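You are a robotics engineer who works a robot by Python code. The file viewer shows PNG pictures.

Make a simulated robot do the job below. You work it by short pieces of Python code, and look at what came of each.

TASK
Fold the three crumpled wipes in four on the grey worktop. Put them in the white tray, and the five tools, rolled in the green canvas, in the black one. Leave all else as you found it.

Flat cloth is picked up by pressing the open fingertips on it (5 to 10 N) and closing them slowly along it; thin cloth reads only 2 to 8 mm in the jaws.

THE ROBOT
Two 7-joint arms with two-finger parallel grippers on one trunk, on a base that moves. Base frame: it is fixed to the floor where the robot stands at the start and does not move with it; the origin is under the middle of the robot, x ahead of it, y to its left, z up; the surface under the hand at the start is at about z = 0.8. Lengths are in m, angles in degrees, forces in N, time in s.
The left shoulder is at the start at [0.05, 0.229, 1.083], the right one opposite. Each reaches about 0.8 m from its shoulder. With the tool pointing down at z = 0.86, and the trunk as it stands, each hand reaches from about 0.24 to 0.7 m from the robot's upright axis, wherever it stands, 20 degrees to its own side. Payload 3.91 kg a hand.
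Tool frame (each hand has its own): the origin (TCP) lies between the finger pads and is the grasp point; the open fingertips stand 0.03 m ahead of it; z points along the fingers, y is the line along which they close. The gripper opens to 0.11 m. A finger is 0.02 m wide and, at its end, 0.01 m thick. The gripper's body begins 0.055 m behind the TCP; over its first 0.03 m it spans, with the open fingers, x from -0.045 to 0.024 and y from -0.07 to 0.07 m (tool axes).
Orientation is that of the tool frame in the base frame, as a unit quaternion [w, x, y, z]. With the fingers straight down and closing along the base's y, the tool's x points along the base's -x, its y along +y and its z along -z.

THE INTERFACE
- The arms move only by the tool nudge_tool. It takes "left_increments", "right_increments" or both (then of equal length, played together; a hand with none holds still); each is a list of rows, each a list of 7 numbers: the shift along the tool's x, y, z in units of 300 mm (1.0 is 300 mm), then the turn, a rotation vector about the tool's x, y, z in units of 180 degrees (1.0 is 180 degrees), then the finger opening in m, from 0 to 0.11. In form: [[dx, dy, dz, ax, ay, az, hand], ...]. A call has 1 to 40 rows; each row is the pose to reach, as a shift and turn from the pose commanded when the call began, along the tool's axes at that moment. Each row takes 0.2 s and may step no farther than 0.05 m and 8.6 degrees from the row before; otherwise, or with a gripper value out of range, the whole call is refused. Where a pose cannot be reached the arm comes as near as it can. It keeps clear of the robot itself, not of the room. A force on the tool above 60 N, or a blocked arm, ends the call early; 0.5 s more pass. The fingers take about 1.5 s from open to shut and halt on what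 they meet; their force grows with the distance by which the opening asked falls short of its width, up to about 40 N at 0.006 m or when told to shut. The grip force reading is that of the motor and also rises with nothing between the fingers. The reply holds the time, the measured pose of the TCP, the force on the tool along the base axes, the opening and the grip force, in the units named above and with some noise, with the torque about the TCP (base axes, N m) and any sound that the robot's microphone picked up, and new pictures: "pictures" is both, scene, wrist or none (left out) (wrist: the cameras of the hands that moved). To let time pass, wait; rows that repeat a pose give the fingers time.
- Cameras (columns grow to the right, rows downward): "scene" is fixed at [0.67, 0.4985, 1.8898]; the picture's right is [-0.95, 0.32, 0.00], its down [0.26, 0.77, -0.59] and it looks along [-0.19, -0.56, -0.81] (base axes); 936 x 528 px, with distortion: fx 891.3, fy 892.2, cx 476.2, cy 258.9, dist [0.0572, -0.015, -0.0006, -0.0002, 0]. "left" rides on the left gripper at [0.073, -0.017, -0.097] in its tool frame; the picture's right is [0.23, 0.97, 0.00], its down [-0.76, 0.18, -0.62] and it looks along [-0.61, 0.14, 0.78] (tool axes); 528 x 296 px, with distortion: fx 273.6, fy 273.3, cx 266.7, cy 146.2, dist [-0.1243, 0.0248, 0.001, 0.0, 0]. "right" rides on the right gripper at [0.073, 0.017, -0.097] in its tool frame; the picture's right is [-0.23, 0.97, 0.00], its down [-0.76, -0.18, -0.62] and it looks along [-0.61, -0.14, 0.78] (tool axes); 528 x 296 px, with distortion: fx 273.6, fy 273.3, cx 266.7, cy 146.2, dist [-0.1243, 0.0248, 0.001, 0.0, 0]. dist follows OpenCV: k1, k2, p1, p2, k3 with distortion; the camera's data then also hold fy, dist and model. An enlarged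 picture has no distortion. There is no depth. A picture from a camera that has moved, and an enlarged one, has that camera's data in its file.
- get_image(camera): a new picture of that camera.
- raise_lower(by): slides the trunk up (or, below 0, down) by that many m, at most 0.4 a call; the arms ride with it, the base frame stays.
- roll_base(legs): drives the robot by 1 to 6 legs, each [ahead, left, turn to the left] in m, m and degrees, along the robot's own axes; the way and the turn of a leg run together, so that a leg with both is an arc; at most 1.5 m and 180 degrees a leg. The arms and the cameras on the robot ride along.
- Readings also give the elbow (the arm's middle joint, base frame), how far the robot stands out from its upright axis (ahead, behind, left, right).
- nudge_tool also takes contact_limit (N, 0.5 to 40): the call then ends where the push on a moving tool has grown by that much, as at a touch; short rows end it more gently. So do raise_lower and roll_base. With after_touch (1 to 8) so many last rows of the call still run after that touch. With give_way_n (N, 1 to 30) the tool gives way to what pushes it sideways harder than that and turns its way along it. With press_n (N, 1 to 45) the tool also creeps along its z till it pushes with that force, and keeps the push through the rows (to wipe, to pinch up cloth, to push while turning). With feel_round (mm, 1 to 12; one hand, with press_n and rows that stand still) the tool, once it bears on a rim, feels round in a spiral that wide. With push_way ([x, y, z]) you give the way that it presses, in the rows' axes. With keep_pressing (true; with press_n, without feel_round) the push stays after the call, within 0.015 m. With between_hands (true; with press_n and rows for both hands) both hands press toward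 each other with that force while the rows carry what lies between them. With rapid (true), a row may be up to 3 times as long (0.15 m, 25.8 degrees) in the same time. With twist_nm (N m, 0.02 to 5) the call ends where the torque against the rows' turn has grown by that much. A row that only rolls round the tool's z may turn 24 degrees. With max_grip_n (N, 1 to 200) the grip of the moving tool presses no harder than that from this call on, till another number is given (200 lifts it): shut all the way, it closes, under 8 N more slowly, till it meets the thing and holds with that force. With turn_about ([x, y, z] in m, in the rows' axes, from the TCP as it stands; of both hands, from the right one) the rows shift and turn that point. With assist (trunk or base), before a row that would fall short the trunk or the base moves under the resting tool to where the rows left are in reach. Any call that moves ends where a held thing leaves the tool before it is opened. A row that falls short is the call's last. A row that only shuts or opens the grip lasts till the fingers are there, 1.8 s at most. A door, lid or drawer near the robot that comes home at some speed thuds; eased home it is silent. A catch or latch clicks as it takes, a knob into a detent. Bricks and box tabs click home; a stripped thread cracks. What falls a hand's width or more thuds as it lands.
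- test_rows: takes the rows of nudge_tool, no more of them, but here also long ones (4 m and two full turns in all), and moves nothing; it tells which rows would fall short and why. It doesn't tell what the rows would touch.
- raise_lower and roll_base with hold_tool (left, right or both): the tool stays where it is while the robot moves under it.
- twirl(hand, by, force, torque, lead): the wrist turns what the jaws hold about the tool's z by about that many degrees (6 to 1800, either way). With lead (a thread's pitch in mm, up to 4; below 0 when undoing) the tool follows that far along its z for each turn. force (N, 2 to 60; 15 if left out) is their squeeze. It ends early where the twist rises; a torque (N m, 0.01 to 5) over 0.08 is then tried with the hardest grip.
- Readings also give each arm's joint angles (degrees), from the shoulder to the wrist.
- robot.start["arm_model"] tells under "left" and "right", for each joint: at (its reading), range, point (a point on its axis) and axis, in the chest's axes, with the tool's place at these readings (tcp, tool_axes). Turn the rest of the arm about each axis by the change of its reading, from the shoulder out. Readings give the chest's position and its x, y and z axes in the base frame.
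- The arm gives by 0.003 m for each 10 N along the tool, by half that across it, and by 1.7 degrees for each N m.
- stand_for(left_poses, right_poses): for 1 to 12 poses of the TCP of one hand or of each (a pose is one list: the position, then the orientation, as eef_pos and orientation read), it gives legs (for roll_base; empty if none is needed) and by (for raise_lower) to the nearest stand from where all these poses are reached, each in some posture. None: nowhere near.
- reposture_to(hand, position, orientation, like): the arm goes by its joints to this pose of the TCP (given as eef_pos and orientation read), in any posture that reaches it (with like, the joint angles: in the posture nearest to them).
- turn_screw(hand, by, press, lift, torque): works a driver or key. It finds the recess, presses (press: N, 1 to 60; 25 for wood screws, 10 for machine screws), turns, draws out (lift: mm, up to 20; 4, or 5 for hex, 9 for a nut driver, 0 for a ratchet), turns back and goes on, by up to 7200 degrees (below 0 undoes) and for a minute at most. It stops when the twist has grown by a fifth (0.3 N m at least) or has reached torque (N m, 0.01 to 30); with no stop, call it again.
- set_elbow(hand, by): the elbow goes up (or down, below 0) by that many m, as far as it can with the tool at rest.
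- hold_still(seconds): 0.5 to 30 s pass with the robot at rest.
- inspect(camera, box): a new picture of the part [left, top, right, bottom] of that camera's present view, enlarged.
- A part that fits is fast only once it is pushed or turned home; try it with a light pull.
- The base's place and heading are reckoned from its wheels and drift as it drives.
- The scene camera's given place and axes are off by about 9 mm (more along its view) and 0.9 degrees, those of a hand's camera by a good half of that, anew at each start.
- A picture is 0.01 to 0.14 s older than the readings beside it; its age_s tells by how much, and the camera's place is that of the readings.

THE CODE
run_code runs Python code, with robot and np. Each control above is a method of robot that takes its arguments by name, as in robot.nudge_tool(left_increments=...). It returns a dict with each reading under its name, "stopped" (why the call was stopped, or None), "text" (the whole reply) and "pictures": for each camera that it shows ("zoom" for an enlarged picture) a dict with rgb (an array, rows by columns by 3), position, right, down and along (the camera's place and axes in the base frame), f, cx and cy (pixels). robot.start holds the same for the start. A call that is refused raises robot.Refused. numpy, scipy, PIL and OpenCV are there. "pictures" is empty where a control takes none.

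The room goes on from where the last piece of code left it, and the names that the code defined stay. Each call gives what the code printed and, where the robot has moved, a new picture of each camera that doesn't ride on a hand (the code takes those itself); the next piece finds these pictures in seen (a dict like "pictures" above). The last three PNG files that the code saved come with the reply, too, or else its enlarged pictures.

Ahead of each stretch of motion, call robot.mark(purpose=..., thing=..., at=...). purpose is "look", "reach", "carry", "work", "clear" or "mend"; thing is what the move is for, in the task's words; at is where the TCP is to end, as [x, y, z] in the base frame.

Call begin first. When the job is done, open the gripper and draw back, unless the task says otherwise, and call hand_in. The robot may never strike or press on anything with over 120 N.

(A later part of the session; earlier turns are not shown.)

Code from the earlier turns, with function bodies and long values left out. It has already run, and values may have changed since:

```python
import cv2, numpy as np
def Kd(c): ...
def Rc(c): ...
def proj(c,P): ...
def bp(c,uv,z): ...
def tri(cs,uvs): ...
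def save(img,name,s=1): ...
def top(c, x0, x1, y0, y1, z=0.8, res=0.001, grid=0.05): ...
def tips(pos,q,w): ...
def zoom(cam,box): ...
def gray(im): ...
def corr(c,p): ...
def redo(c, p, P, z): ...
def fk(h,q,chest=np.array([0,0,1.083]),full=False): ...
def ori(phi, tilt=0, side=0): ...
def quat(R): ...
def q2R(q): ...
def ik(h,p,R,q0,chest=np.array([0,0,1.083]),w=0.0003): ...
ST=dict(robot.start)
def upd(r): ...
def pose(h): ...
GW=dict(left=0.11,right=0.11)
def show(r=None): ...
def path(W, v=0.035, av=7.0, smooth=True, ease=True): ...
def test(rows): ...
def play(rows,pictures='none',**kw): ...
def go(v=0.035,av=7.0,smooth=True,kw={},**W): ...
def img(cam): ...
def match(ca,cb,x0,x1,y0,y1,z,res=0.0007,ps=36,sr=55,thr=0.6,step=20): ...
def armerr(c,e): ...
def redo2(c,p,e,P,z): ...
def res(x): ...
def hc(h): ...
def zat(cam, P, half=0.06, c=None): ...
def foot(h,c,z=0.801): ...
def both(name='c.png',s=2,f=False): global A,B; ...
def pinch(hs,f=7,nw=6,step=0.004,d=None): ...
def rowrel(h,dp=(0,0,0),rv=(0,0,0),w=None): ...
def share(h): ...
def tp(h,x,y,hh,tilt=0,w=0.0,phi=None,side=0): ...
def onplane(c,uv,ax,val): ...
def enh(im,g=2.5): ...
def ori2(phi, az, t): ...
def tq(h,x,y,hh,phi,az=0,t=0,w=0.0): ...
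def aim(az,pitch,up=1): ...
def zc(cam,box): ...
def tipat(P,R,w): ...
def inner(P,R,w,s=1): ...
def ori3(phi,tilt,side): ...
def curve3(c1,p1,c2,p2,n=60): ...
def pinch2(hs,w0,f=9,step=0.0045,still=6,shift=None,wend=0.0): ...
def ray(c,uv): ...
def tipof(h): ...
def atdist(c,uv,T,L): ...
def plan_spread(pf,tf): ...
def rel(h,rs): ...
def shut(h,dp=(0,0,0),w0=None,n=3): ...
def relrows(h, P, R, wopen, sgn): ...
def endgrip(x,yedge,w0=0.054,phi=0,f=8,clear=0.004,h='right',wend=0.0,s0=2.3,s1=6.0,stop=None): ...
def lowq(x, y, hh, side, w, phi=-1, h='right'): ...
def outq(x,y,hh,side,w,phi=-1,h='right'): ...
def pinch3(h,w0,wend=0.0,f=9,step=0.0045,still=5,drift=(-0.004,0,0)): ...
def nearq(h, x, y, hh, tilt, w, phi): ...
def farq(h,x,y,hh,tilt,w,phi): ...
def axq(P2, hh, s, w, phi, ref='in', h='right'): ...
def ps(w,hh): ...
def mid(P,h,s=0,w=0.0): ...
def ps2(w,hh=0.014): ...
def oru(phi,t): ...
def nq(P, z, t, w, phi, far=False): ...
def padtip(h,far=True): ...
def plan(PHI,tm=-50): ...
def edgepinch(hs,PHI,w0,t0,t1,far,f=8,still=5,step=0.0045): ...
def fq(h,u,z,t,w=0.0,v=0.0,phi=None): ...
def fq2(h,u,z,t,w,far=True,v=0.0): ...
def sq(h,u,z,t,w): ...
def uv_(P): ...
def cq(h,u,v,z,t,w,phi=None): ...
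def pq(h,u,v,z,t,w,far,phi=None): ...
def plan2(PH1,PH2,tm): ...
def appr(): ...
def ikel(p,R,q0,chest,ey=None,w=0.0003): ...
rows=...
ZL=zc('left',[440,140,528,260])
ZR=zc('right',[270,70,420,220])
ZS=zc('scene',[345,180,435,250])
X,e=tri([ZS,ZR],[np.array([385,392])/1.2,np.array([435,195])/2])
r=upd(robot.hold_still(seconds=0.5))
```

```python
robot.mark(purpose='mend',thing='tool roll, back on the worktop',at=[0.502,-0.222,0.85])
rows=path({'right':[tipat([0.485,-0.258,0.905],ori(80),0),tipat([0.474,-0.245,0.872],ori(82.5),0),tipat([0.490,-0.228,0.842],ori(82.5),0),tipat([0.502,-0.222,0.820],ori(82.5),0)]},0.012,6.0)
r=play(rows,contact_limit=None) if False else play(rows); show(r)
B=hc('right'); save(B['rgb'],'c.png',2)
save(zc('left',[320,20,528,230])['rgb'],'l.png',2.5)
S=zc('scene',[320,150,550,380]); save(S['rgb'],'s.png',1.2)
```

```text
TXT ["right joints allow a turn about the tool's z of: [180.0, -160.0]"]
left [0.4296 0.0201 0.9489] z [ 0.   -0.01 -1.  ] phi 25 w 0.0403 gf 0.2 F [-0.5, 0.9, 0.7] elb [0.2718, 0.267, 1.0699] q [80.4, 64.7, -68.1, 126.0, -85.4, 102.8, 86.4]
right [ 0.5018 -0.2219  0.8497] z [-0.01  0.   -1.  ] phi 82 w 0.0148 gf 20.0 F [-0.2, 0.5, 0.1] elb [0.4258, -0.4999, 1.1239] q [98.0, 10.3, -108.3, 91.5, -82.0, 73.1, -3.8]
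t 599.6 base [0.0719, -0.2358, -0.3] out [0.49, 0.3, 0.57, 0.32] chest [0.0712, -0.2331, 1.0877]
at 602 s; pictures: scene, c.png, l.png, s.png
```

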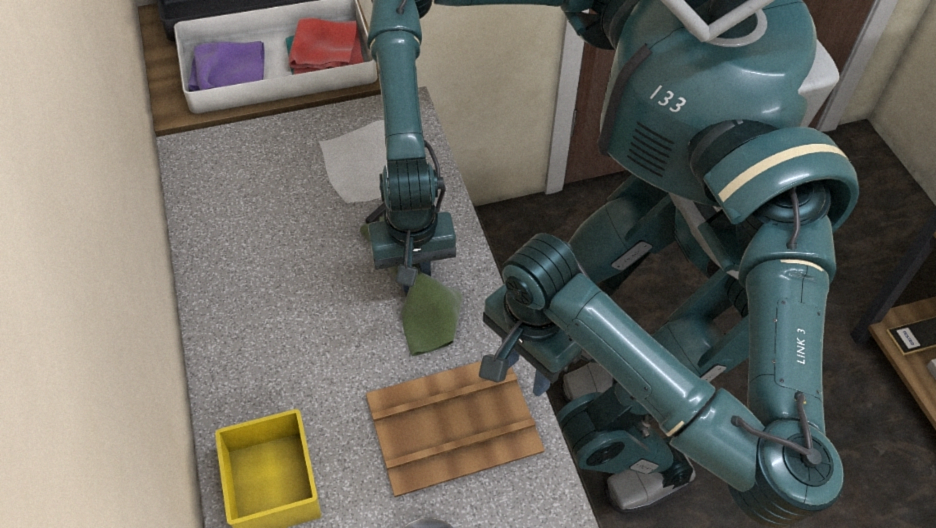

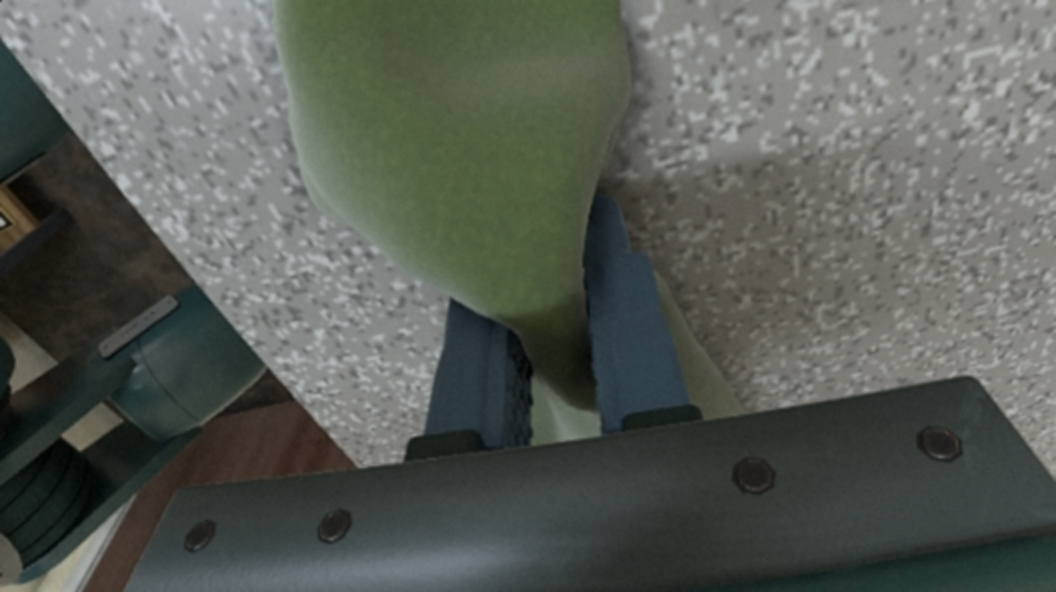

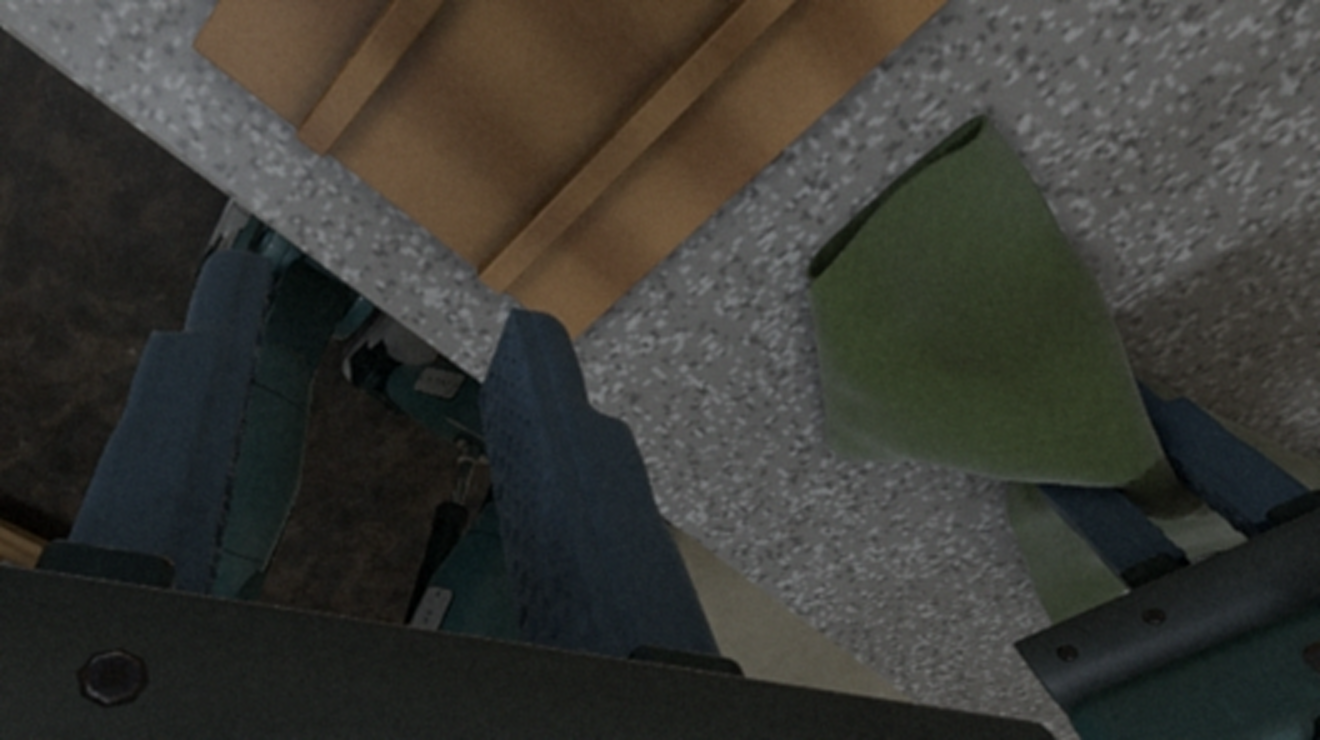

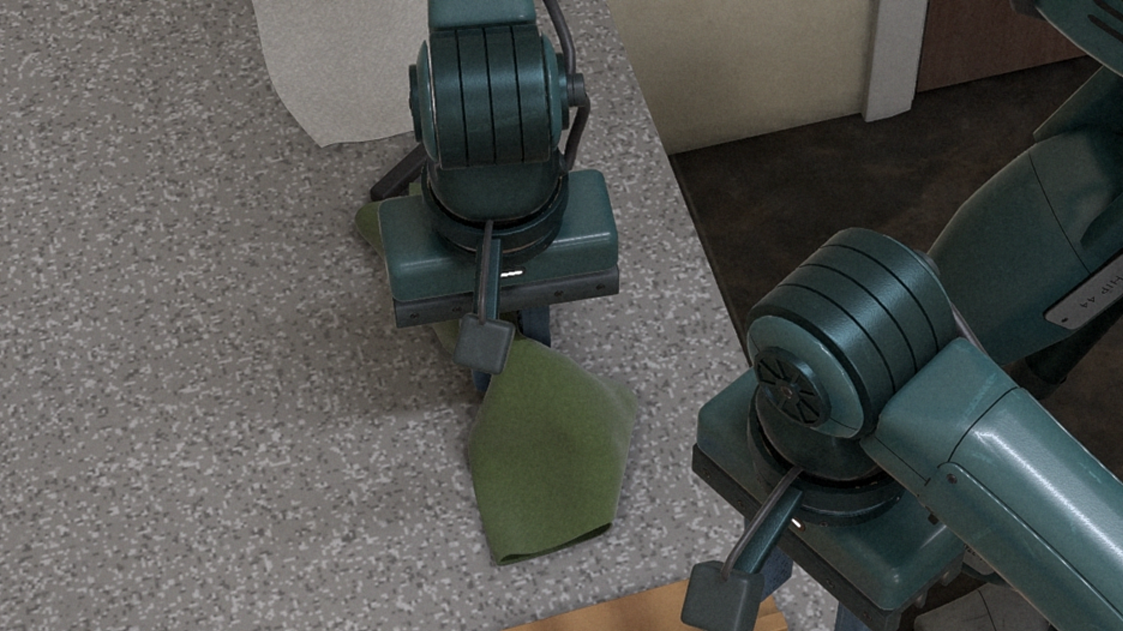

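```python
robot.mark(purpose='mend',thing='black tool',at=[0.49,-0.385,0.93])
r=play(path({'right':[tipat([0.502,-0.222,0.813],ori(82.5),0)]},0.007,6.0,ease=False))
r=upd(robot.nudge_tool(right_increments=[rowrel('right',w=0.055)],pictures='none')); GW['right']=0.055; show(r)
rows=path({'right':[tipat([0.502,-0.223,0.865],ori(82.5),0.06),tipat([0.497,-0.29,0.90],ori(62),0.045),tipat([0.489,-0.385,0.895],ori(36),0.032)]},0.028,7.0)
r=play(rows); show(r)
B=hc('right'); save(B['rgb'],'c.png',2.5)
save(zc('left',[320,20,528,230])['rgb'],'l.png',2.5)
S=zc('scene',[320,170,520,380]); save(S['rgb'],'s.png',1.5)
```

```text
TXT ["right joints allow a turn about the tool's z of: [180.0, -160.0]"]
left [0.4296 0.02   0.949 ] z [ 0.   -0.01 -1.  ] phi 25 w 0.0403 gf 0.0 F [-0.4, 0.9, 0.6] elb [0.2718, 0.267, 1.0699] q [80.4, 64.7, -68.1, 126.0, -85.4, 102.8, 86.4]
right [ 0.5018 -0.222   0.8436] z [ 0. -0. -1.] phi 83 w 0.0545 gf 0.0 F [0.0, 0.3, 0.3] elb [0.4269, -0.4989, 1.1221] q [97.6, 10.0, -108.9, 91.6, -82.9, 72.6, -3.7]
t 604.4 base [0.0719, -0.2358, -0.3] out [0.49, 0.3, 0.57, 0.32] chest [0.0712, -0.2331, 1.0877]
TXT ["right joints allow a turn about the tool's z of: [150.0, -200.0]"]
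left [0.4296 0.0201 0.949 ] z [-0.   -0.01 -1.  ] phi 25 w 0.0403 gf 0.0 F [-0.4, 0.8, 0.2] elb [0.2721, 0.2669, 1.0709] q [80.3, 64.7, -68.2, 126.0, -85.5, 102.7, 86.4]
right [ 0.4887 -0.3855  0.924 ] z [ 0. -0. -1.] phi 36 w 0.0339 gf 0.0 F [0.0, 0.6, 0.4] elb [0.3551, -0.6479, 1.1711] q [110.9, 40.0, -110.4, 111.3, -77.5, 78.4, 31.0]
t 607.1 base [0.0719, -0.2358, -0.3] out [0.52, 0.3, 0.57, 0.48] chest [0.0713, -0.2332, 1.0885]
at 607 s; pictures: scene, c.png, l.png, s.png
```

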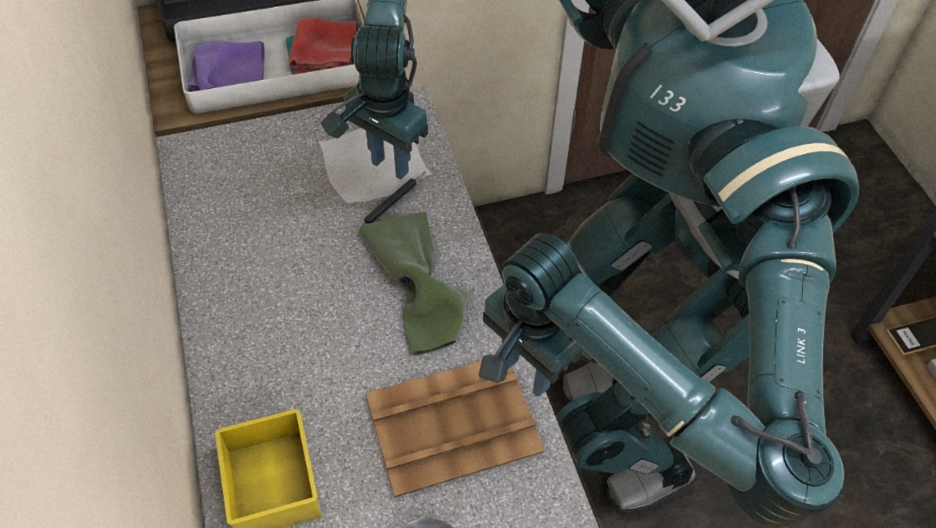

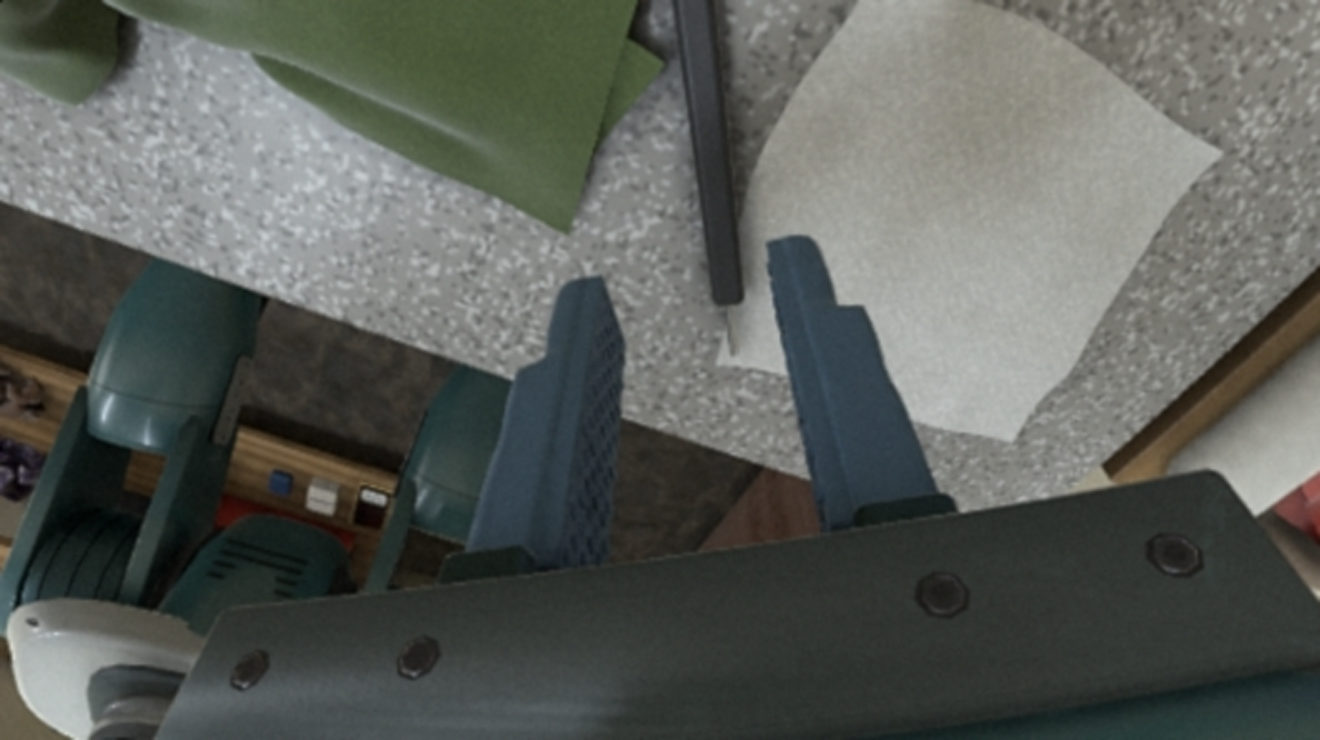

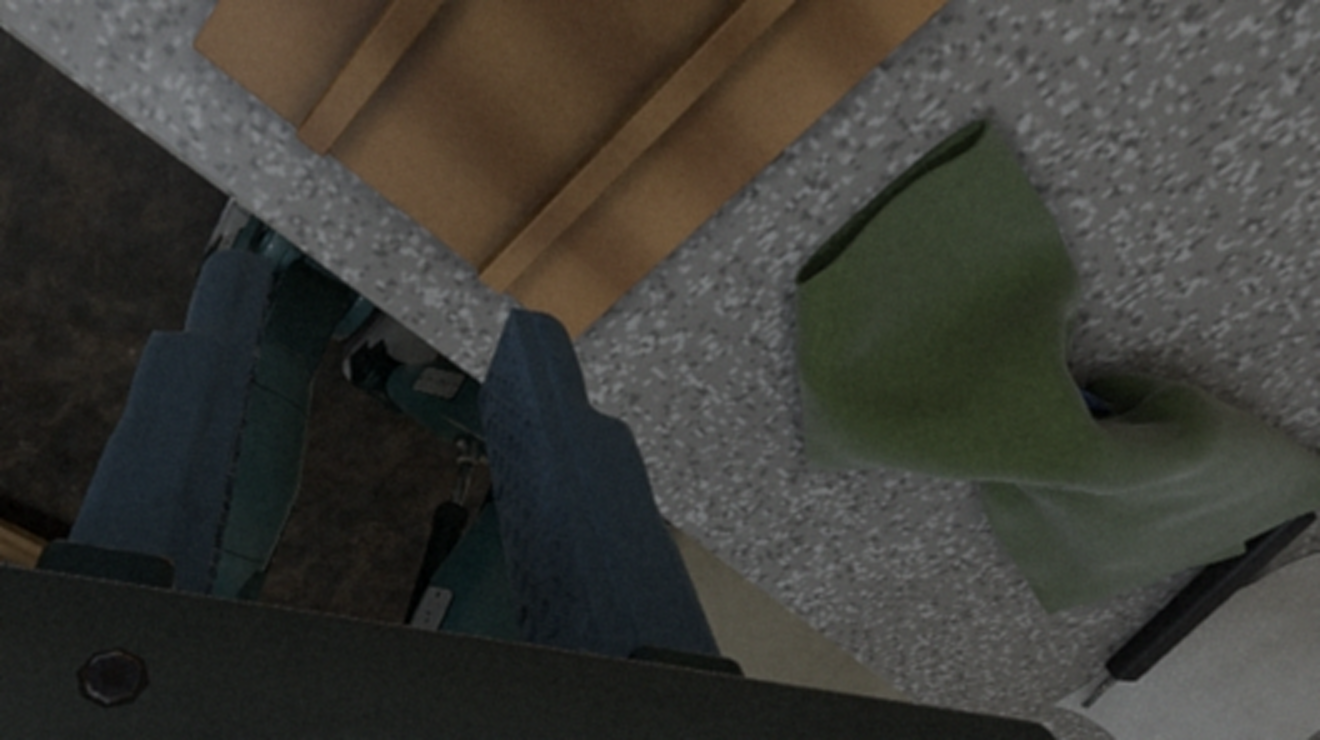

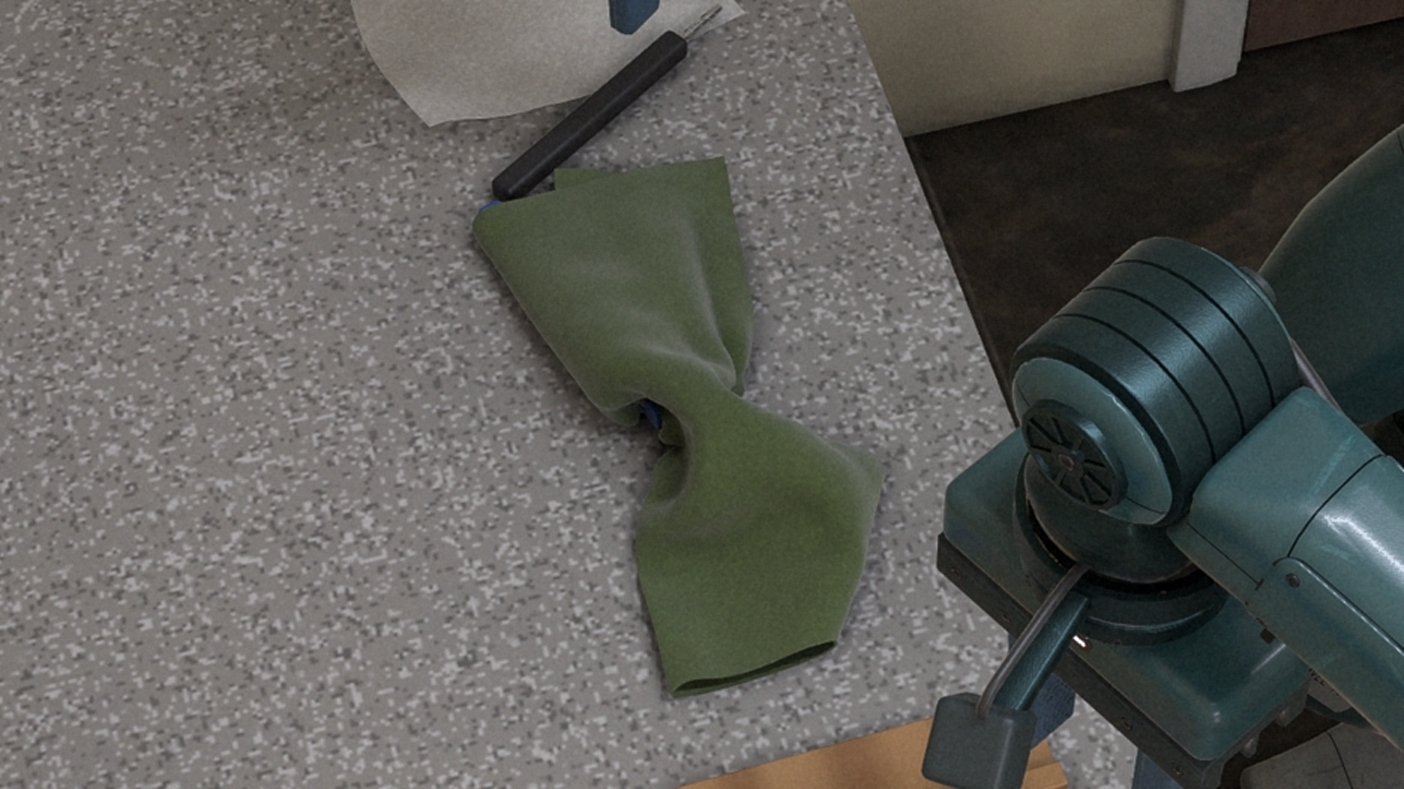

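```python
S1=zc('scene',[385,262,445,305]); save(S1['rgb'],'s1.png',1.2)
S2=zc('scene',[350,195,440,260]); save(S2['rgb'],'s2.png',1.2)
save(zc('left',[440,100,528,170])['rgb'],'l.png',2.2)
```

```text
at 607 s; pictures: s1.png, s2.png, l.png
```

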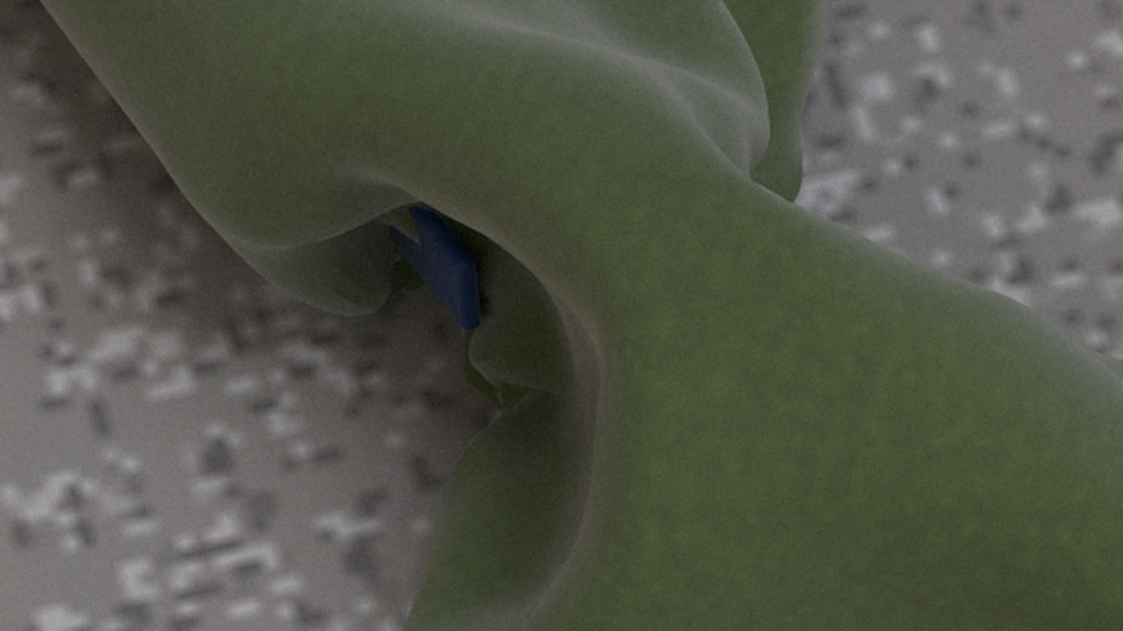

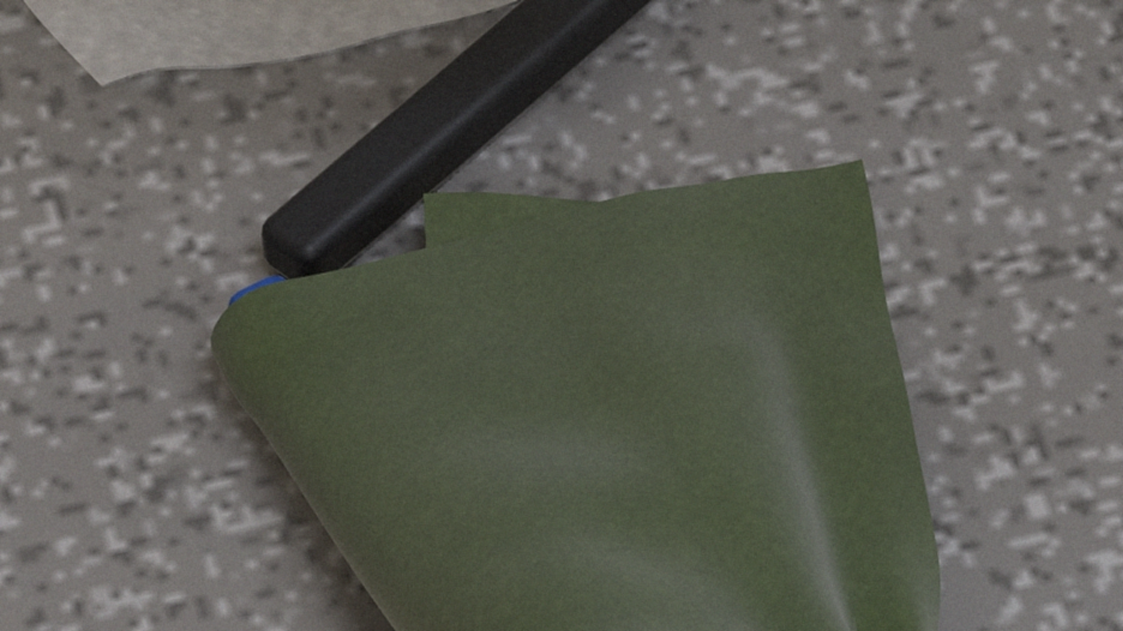

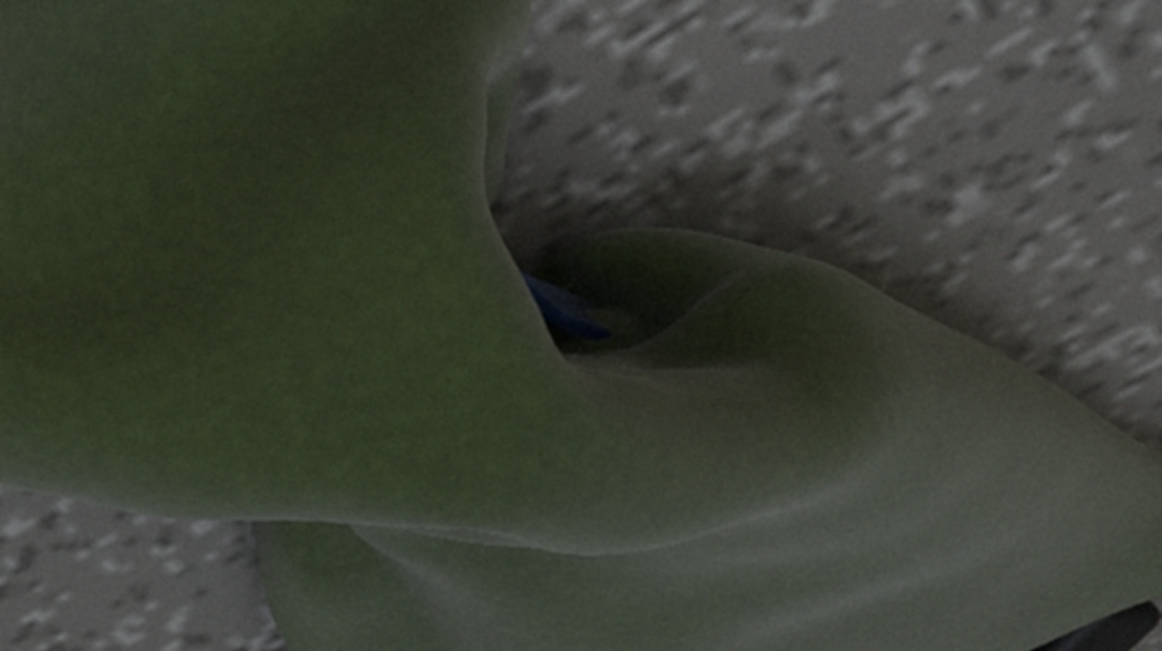

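```python
save(enh(top(S,0.38,0.60,-0.45,-0.07,0.804,0.00035)),'t.png')
Z=zc('right',[60,0,330,130]); save(enh(top(Z,0.38,0.56,-0.45,-0.22,0.806,0.00025)),'t2.png')
```

```text
at 607 s; pictures: t.png, t2.png
```

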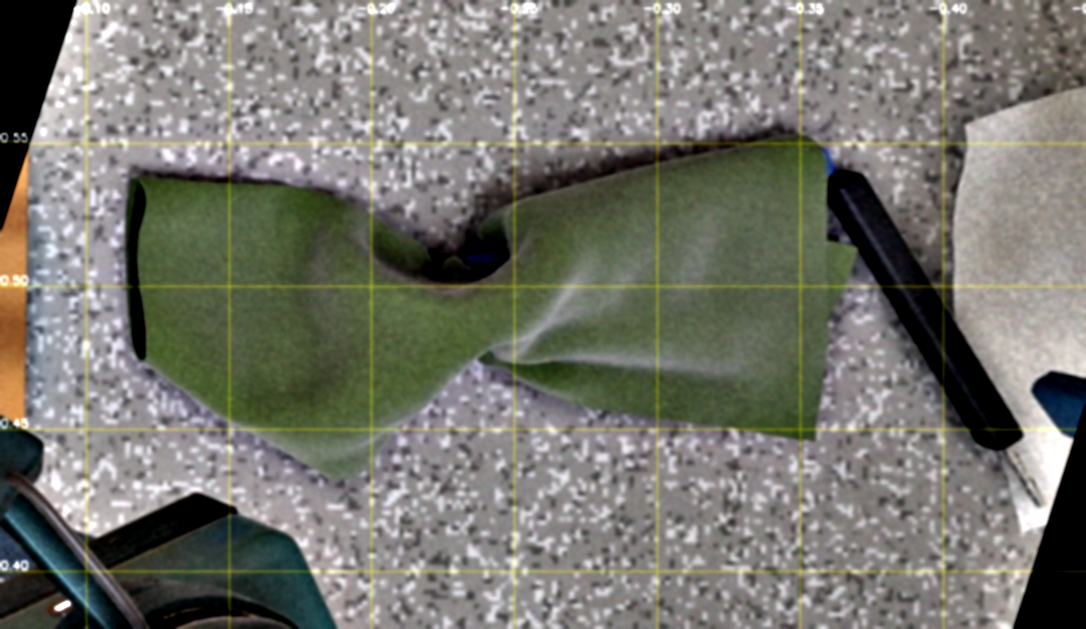

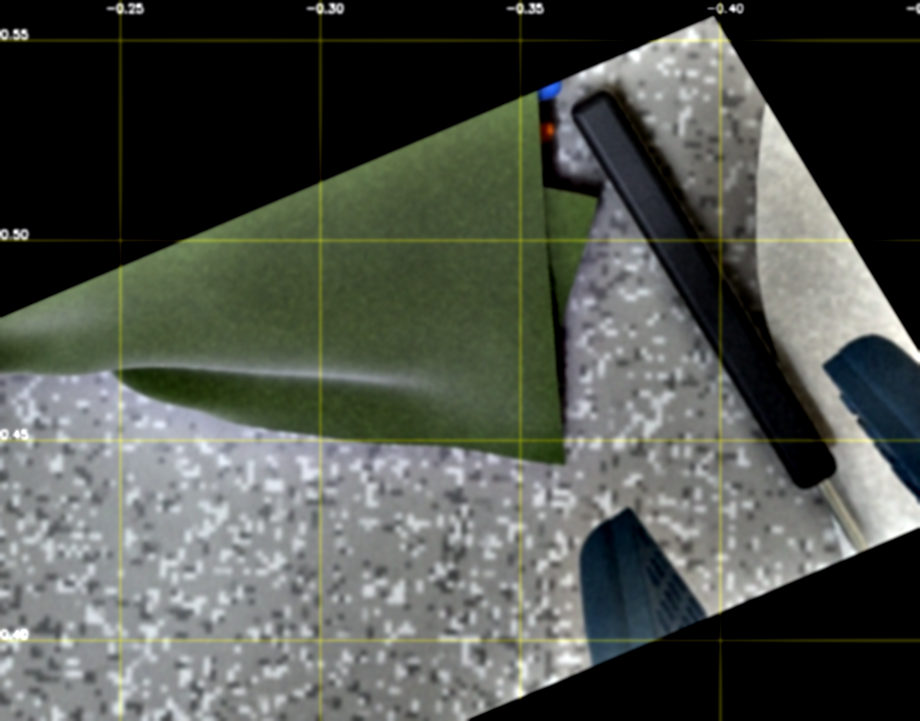

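```python
robot.mark(purpose='mend',thing='green canvas, tail',at=[0.446,-0.190,0.83])
rows=path({'left':[tipat([0.438,-0.11,0.885],ori(10),0.06),tipat([0.445,-0.186,0.845],ori(0),0.068),tipat([0.446,-0.190,0.820],ori(0),0.068)]},0.03,7.0); print(test(rows))
r=play(rows); show(r)
A=hc('left'); save(foot('left',A,0.799),'c.png',2.5)
```

```text
every row is in reach
TXT ["left joints allow a turn about the tool's z of: [260.0, -90.0]"]
left [ 0.4462 -0.1904  0.8494] z [-0.  0. -1.] phi 0 w 0.0681 gf 0.0 F [0.0, 1.3, 0.3] elb [0.404, 0.1051, 1.0151] q [75.3, 24.6, -83.1, 111.2, -102.2, 95.7, 85.7]
right [ 0.4887 -0.3855  0.9241] z [ 0. -0. -1.] phi 36 w 0.031 gf 0.0 F [0.0, 0.3, 0.3] elb [0.3552, -0.649, 1.17] q [111.0, 40.0, -110.3, 111.3, -77.4, 78.5, 31.0]
t 609.5 base [0.0719, -0.2358, -0.3] out [0.52, 0.3, 0.4, 0.48] chest [0.0714, -0.2333, 1.0868]
at 610 s; pictures: scene, c.png
```

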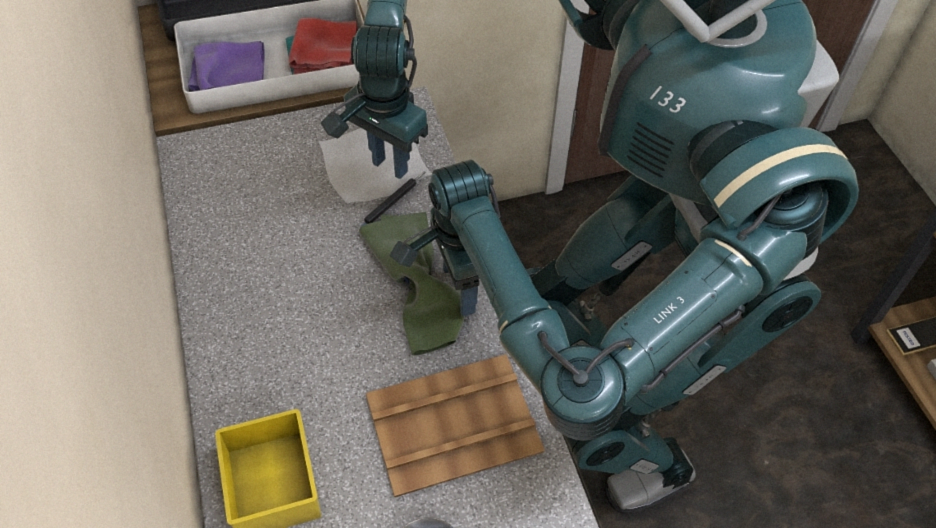

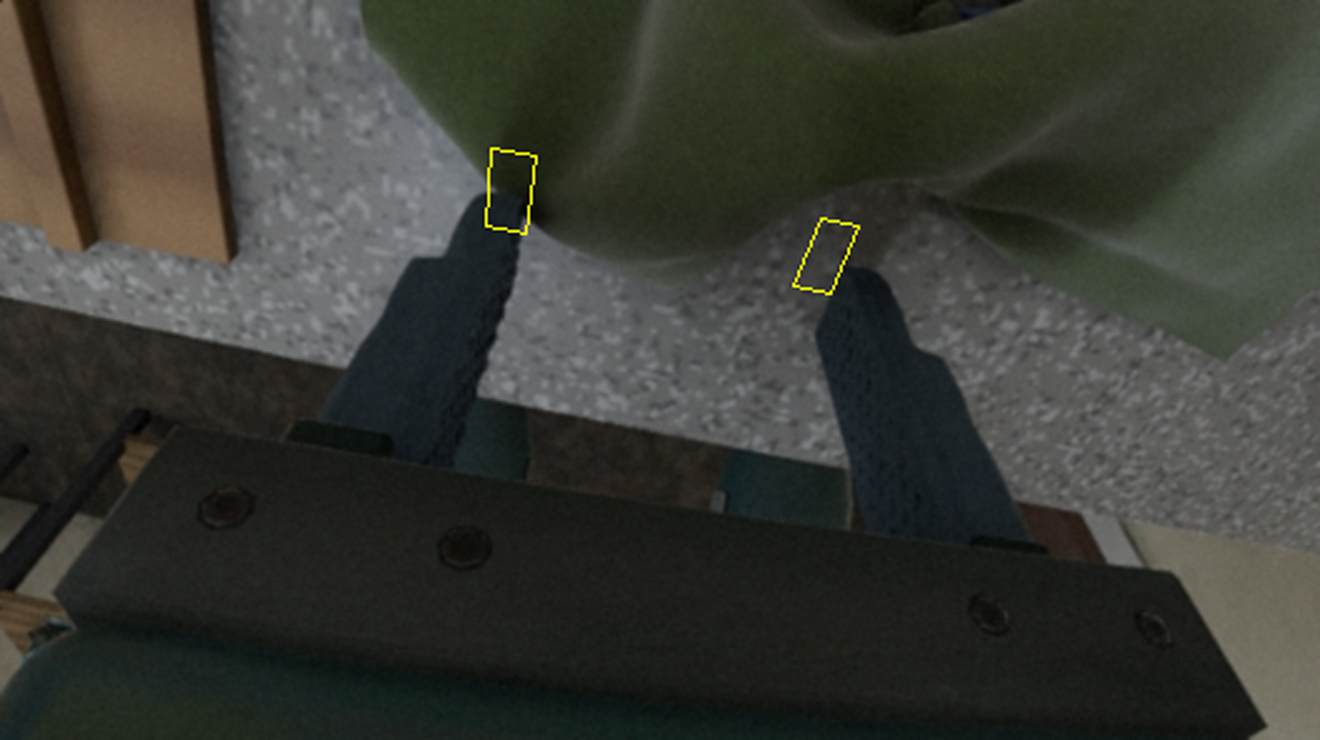

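```python
robot.mark(purpose='mend',thing='green canvas, tail',at=[0.446,-0.183,0.833])
r=play(path({'left':[tipat([0.446,-0.183,0.803],ori(0),0.066)]},0.010,7.0))
rows=[rowrel('left',w=0.0)]
r=upd(robot.nudge_tool(left_increments=rows,max_grip_n=35,pictures='none')); GW['left']=0.0; show(r)
if ST['left_grasp_force']<25:
    r=upd(robot.hold_still(seconds=0.6)); show(r)
a0=hc('left')['rgb']
if 0.0012<ST['left_grip_width']<0.009:
    robot.mark(purpose='mend',thing='green canvas, tail',at=[0.535,-0.18,0.905])
    rows=path({'left':[tipat([0.452,-0.183,0.83],ori(0,-3),0),tipat([0.485,-0.180,0.868],ori(0,-10),0),tipat([0.535,-0.176,0.878],ori(0,-16),0)]},0.016,6.0); print(test(rows))
    r=play(rows); show(r)
A=hc('left'); B=hc('right'); save(np.vstack([a0,A['rgb'],B['rgb']]),'c.png',1.6)
S=zc('scene',[300,170,520,380]); save(S['rgb'],'s.png',1.3)
```

```text
TXT ["left joints allow a turn about the tool's z of: [260.0, -90.0]"]
left [ 0.4461 -0.1832  0.8335] z [ 0. -0. -1.] phi -0 w 0.0032 gf 34.2 F [-0.4, 0.8, 0.5] elb [0.398, 0.1142, 1.008] q [73.6, 26.2, -84.2, 111.8, -104.3, 93.9, 84.4]
right [ 0.4887 -0.3855  0.924 ] z [ 0. -0. -1.] phi 36 w 0.031 gf 0.1 F [0.2, 0.5, 0.4] elb [0.3552, -0.649, 1.17] q [111.0, 40.0, -110.3, 111.3, -77.4, 78.5, 31.0]
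t 614.0 base [0.0719, -0.2358, -0.3] out [0.52, 0.3, 0.4, 0.48] chest [0.0713, -0.2333, 1.0868]
every row is in reach
TXT ["left joints allow a turn about the tool's z of: [230.0, -110.0]"]
left [ 0.5424 -0.1756  0.9069] z [-0.28 -0.   -0.96] phi 0 w 0.0032 gf 34.2 F [-0.8, 0.5, 0.2] elb [0.4229, 0.0701, 1.0711] q [86.3, 17.9, -84.2, 76.8, -80.5, 101.8, 60.8]
right [ 0.4886 -0.3854  0.9242] z [ 0. -0. -1.] phi 36 w 0.031 gf 0.1 F [0.3, 0.5, -0.1] elb [0.3551, -0.6471, 1.1741] q [111.7, 39.8, -111.5, 111.3, -77.0, 77.7, 30.9]
t 617.5 base [0.0719, -0.2358, -0.3] out [0.6, 0.3, 0.37, 0.48] chest [0.0712, -0.2334, 1.0885]
at 620 s; pictures: scene, c.png, s.png
```

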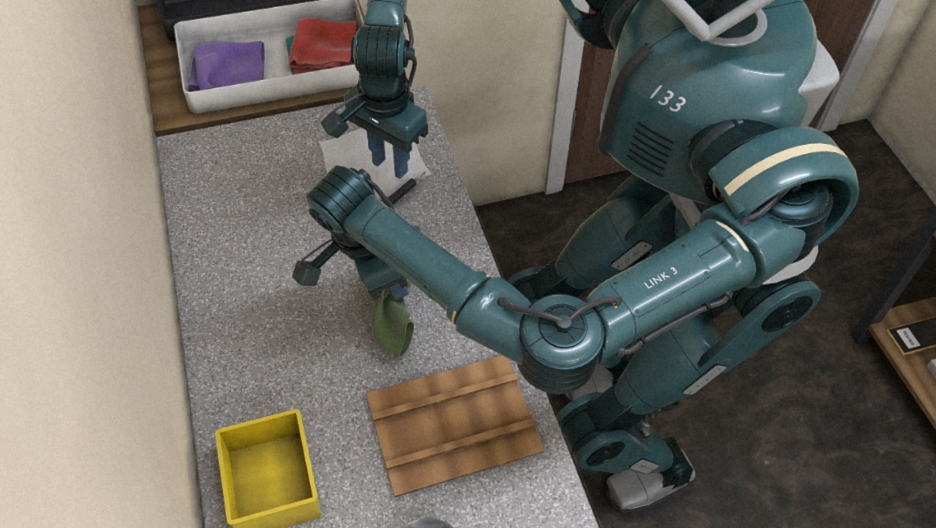

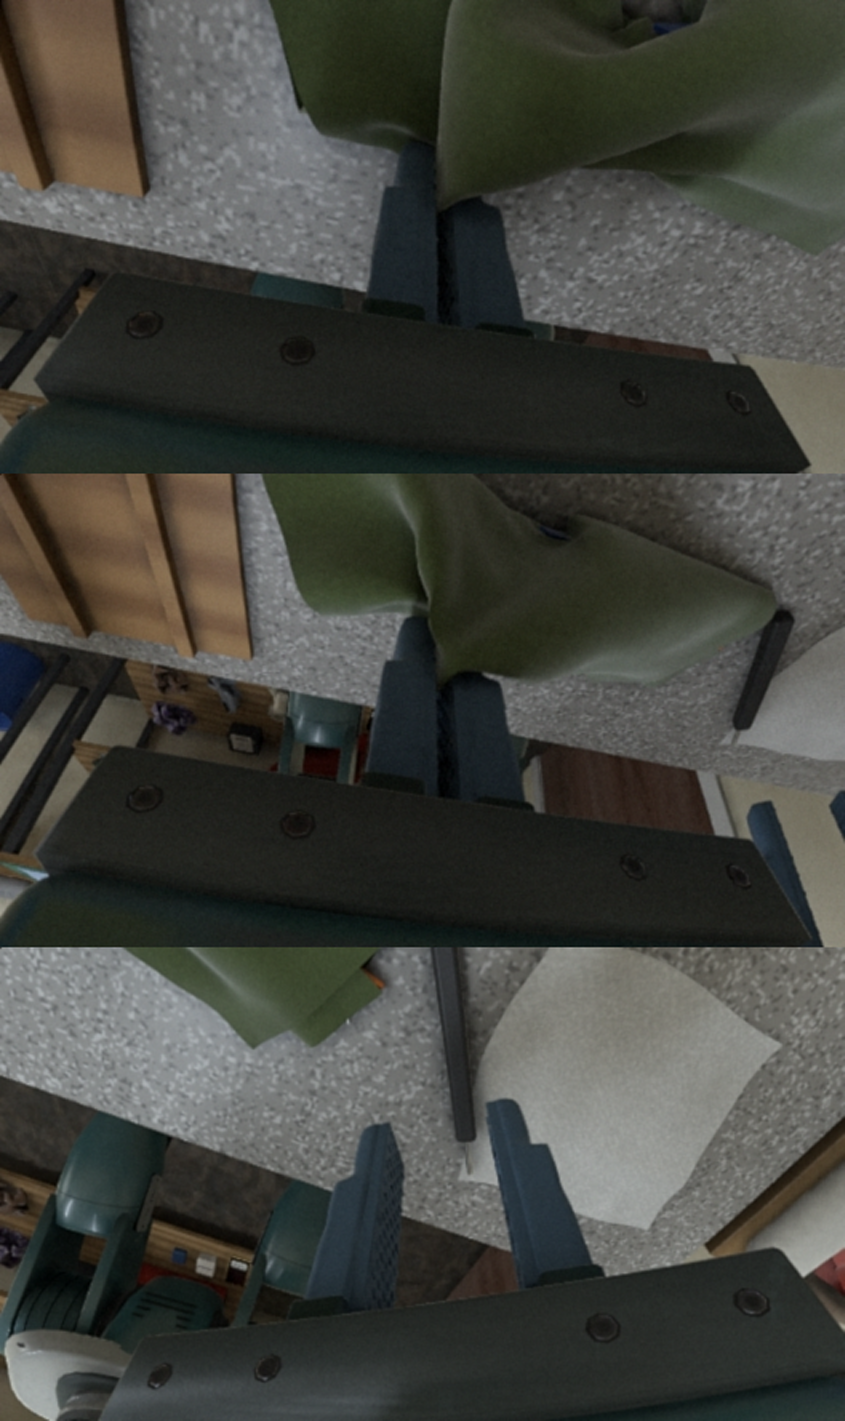

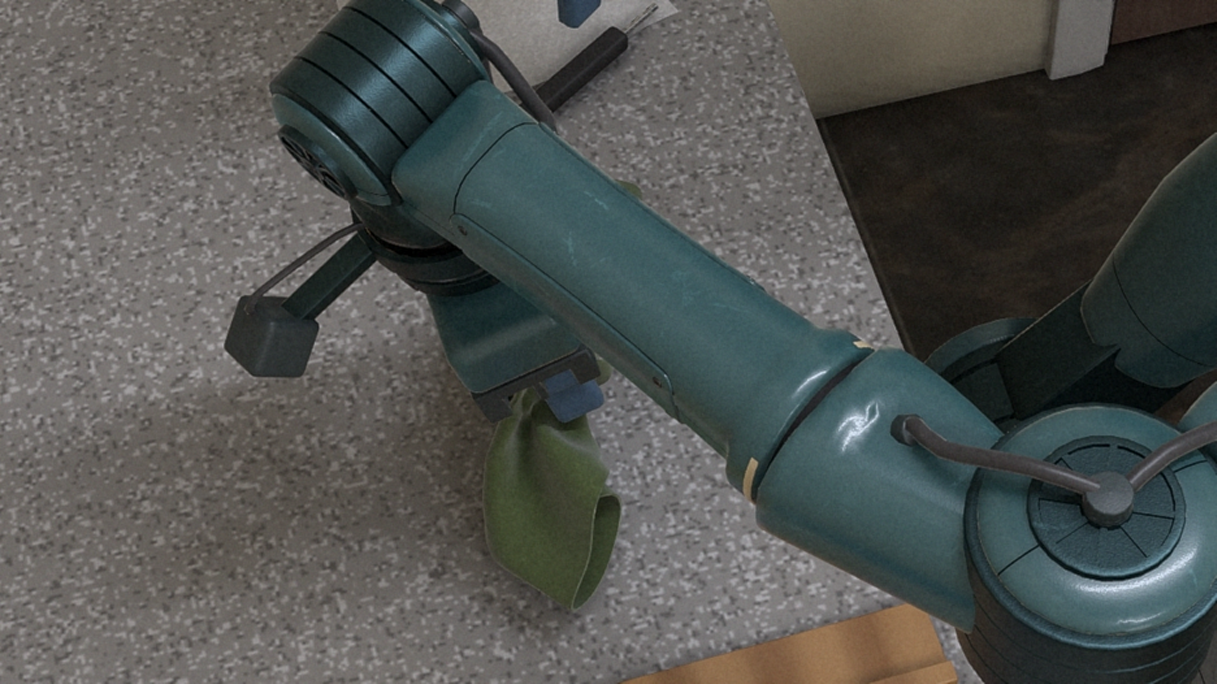

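```python
robot.mark(purpose='mend',thing='green canvas, tail corner',at=[0.475,-0.345,0.90])
rows=path({'right':[tipat([0.482,-0.375,0.885],ori(-30),0.036),tipat([0.475,-0.345,0.870],ori(-90),0.042)]},0.03,8.0); print(test(rows))
r=play(rows); show(r)
B=hc('right'); save(foot('right',B,0.805),'c.png',2.5)
Z=zc('right',[130,40,430,230]); save(enh(Z['rgb']),'z.png',2.5)
```

```text
every row is in reach
TXT ["right joints allow a turn about the tool's z of: [10.0, -330.0]"]
left [ 0.5424 -0.1757  0.9068] z [-0.28 -0.   -0.96] phi 0 w 0.0032 gf 34.4 F [-0.2, 0.7, 0.1] elb [0.423, 0.0701, 1.0699] q [86.5, 17.9, -84.1, 76.8, -80.4, 102.0, 61.0]
right [ 0.4754 -0.3445  0.9005] z [-0.  0. -1.] phi -90 w 0.0418 gf 0.0 F [0.0, 0.5, 0.2] elb [0.3709, -0.604, 1.2018] q [116.6, 30.2, -120.7, 112.0, -73.4, 66.9, 161.8]
t 624.7 base [0.0719, -0.2358, -0.3] out [0.6, 0.3, 0.37, 0.44] chest [0.0711, -0.2333, 1.0866]
at 626 s; pictures: scene, c.png, z.png
```

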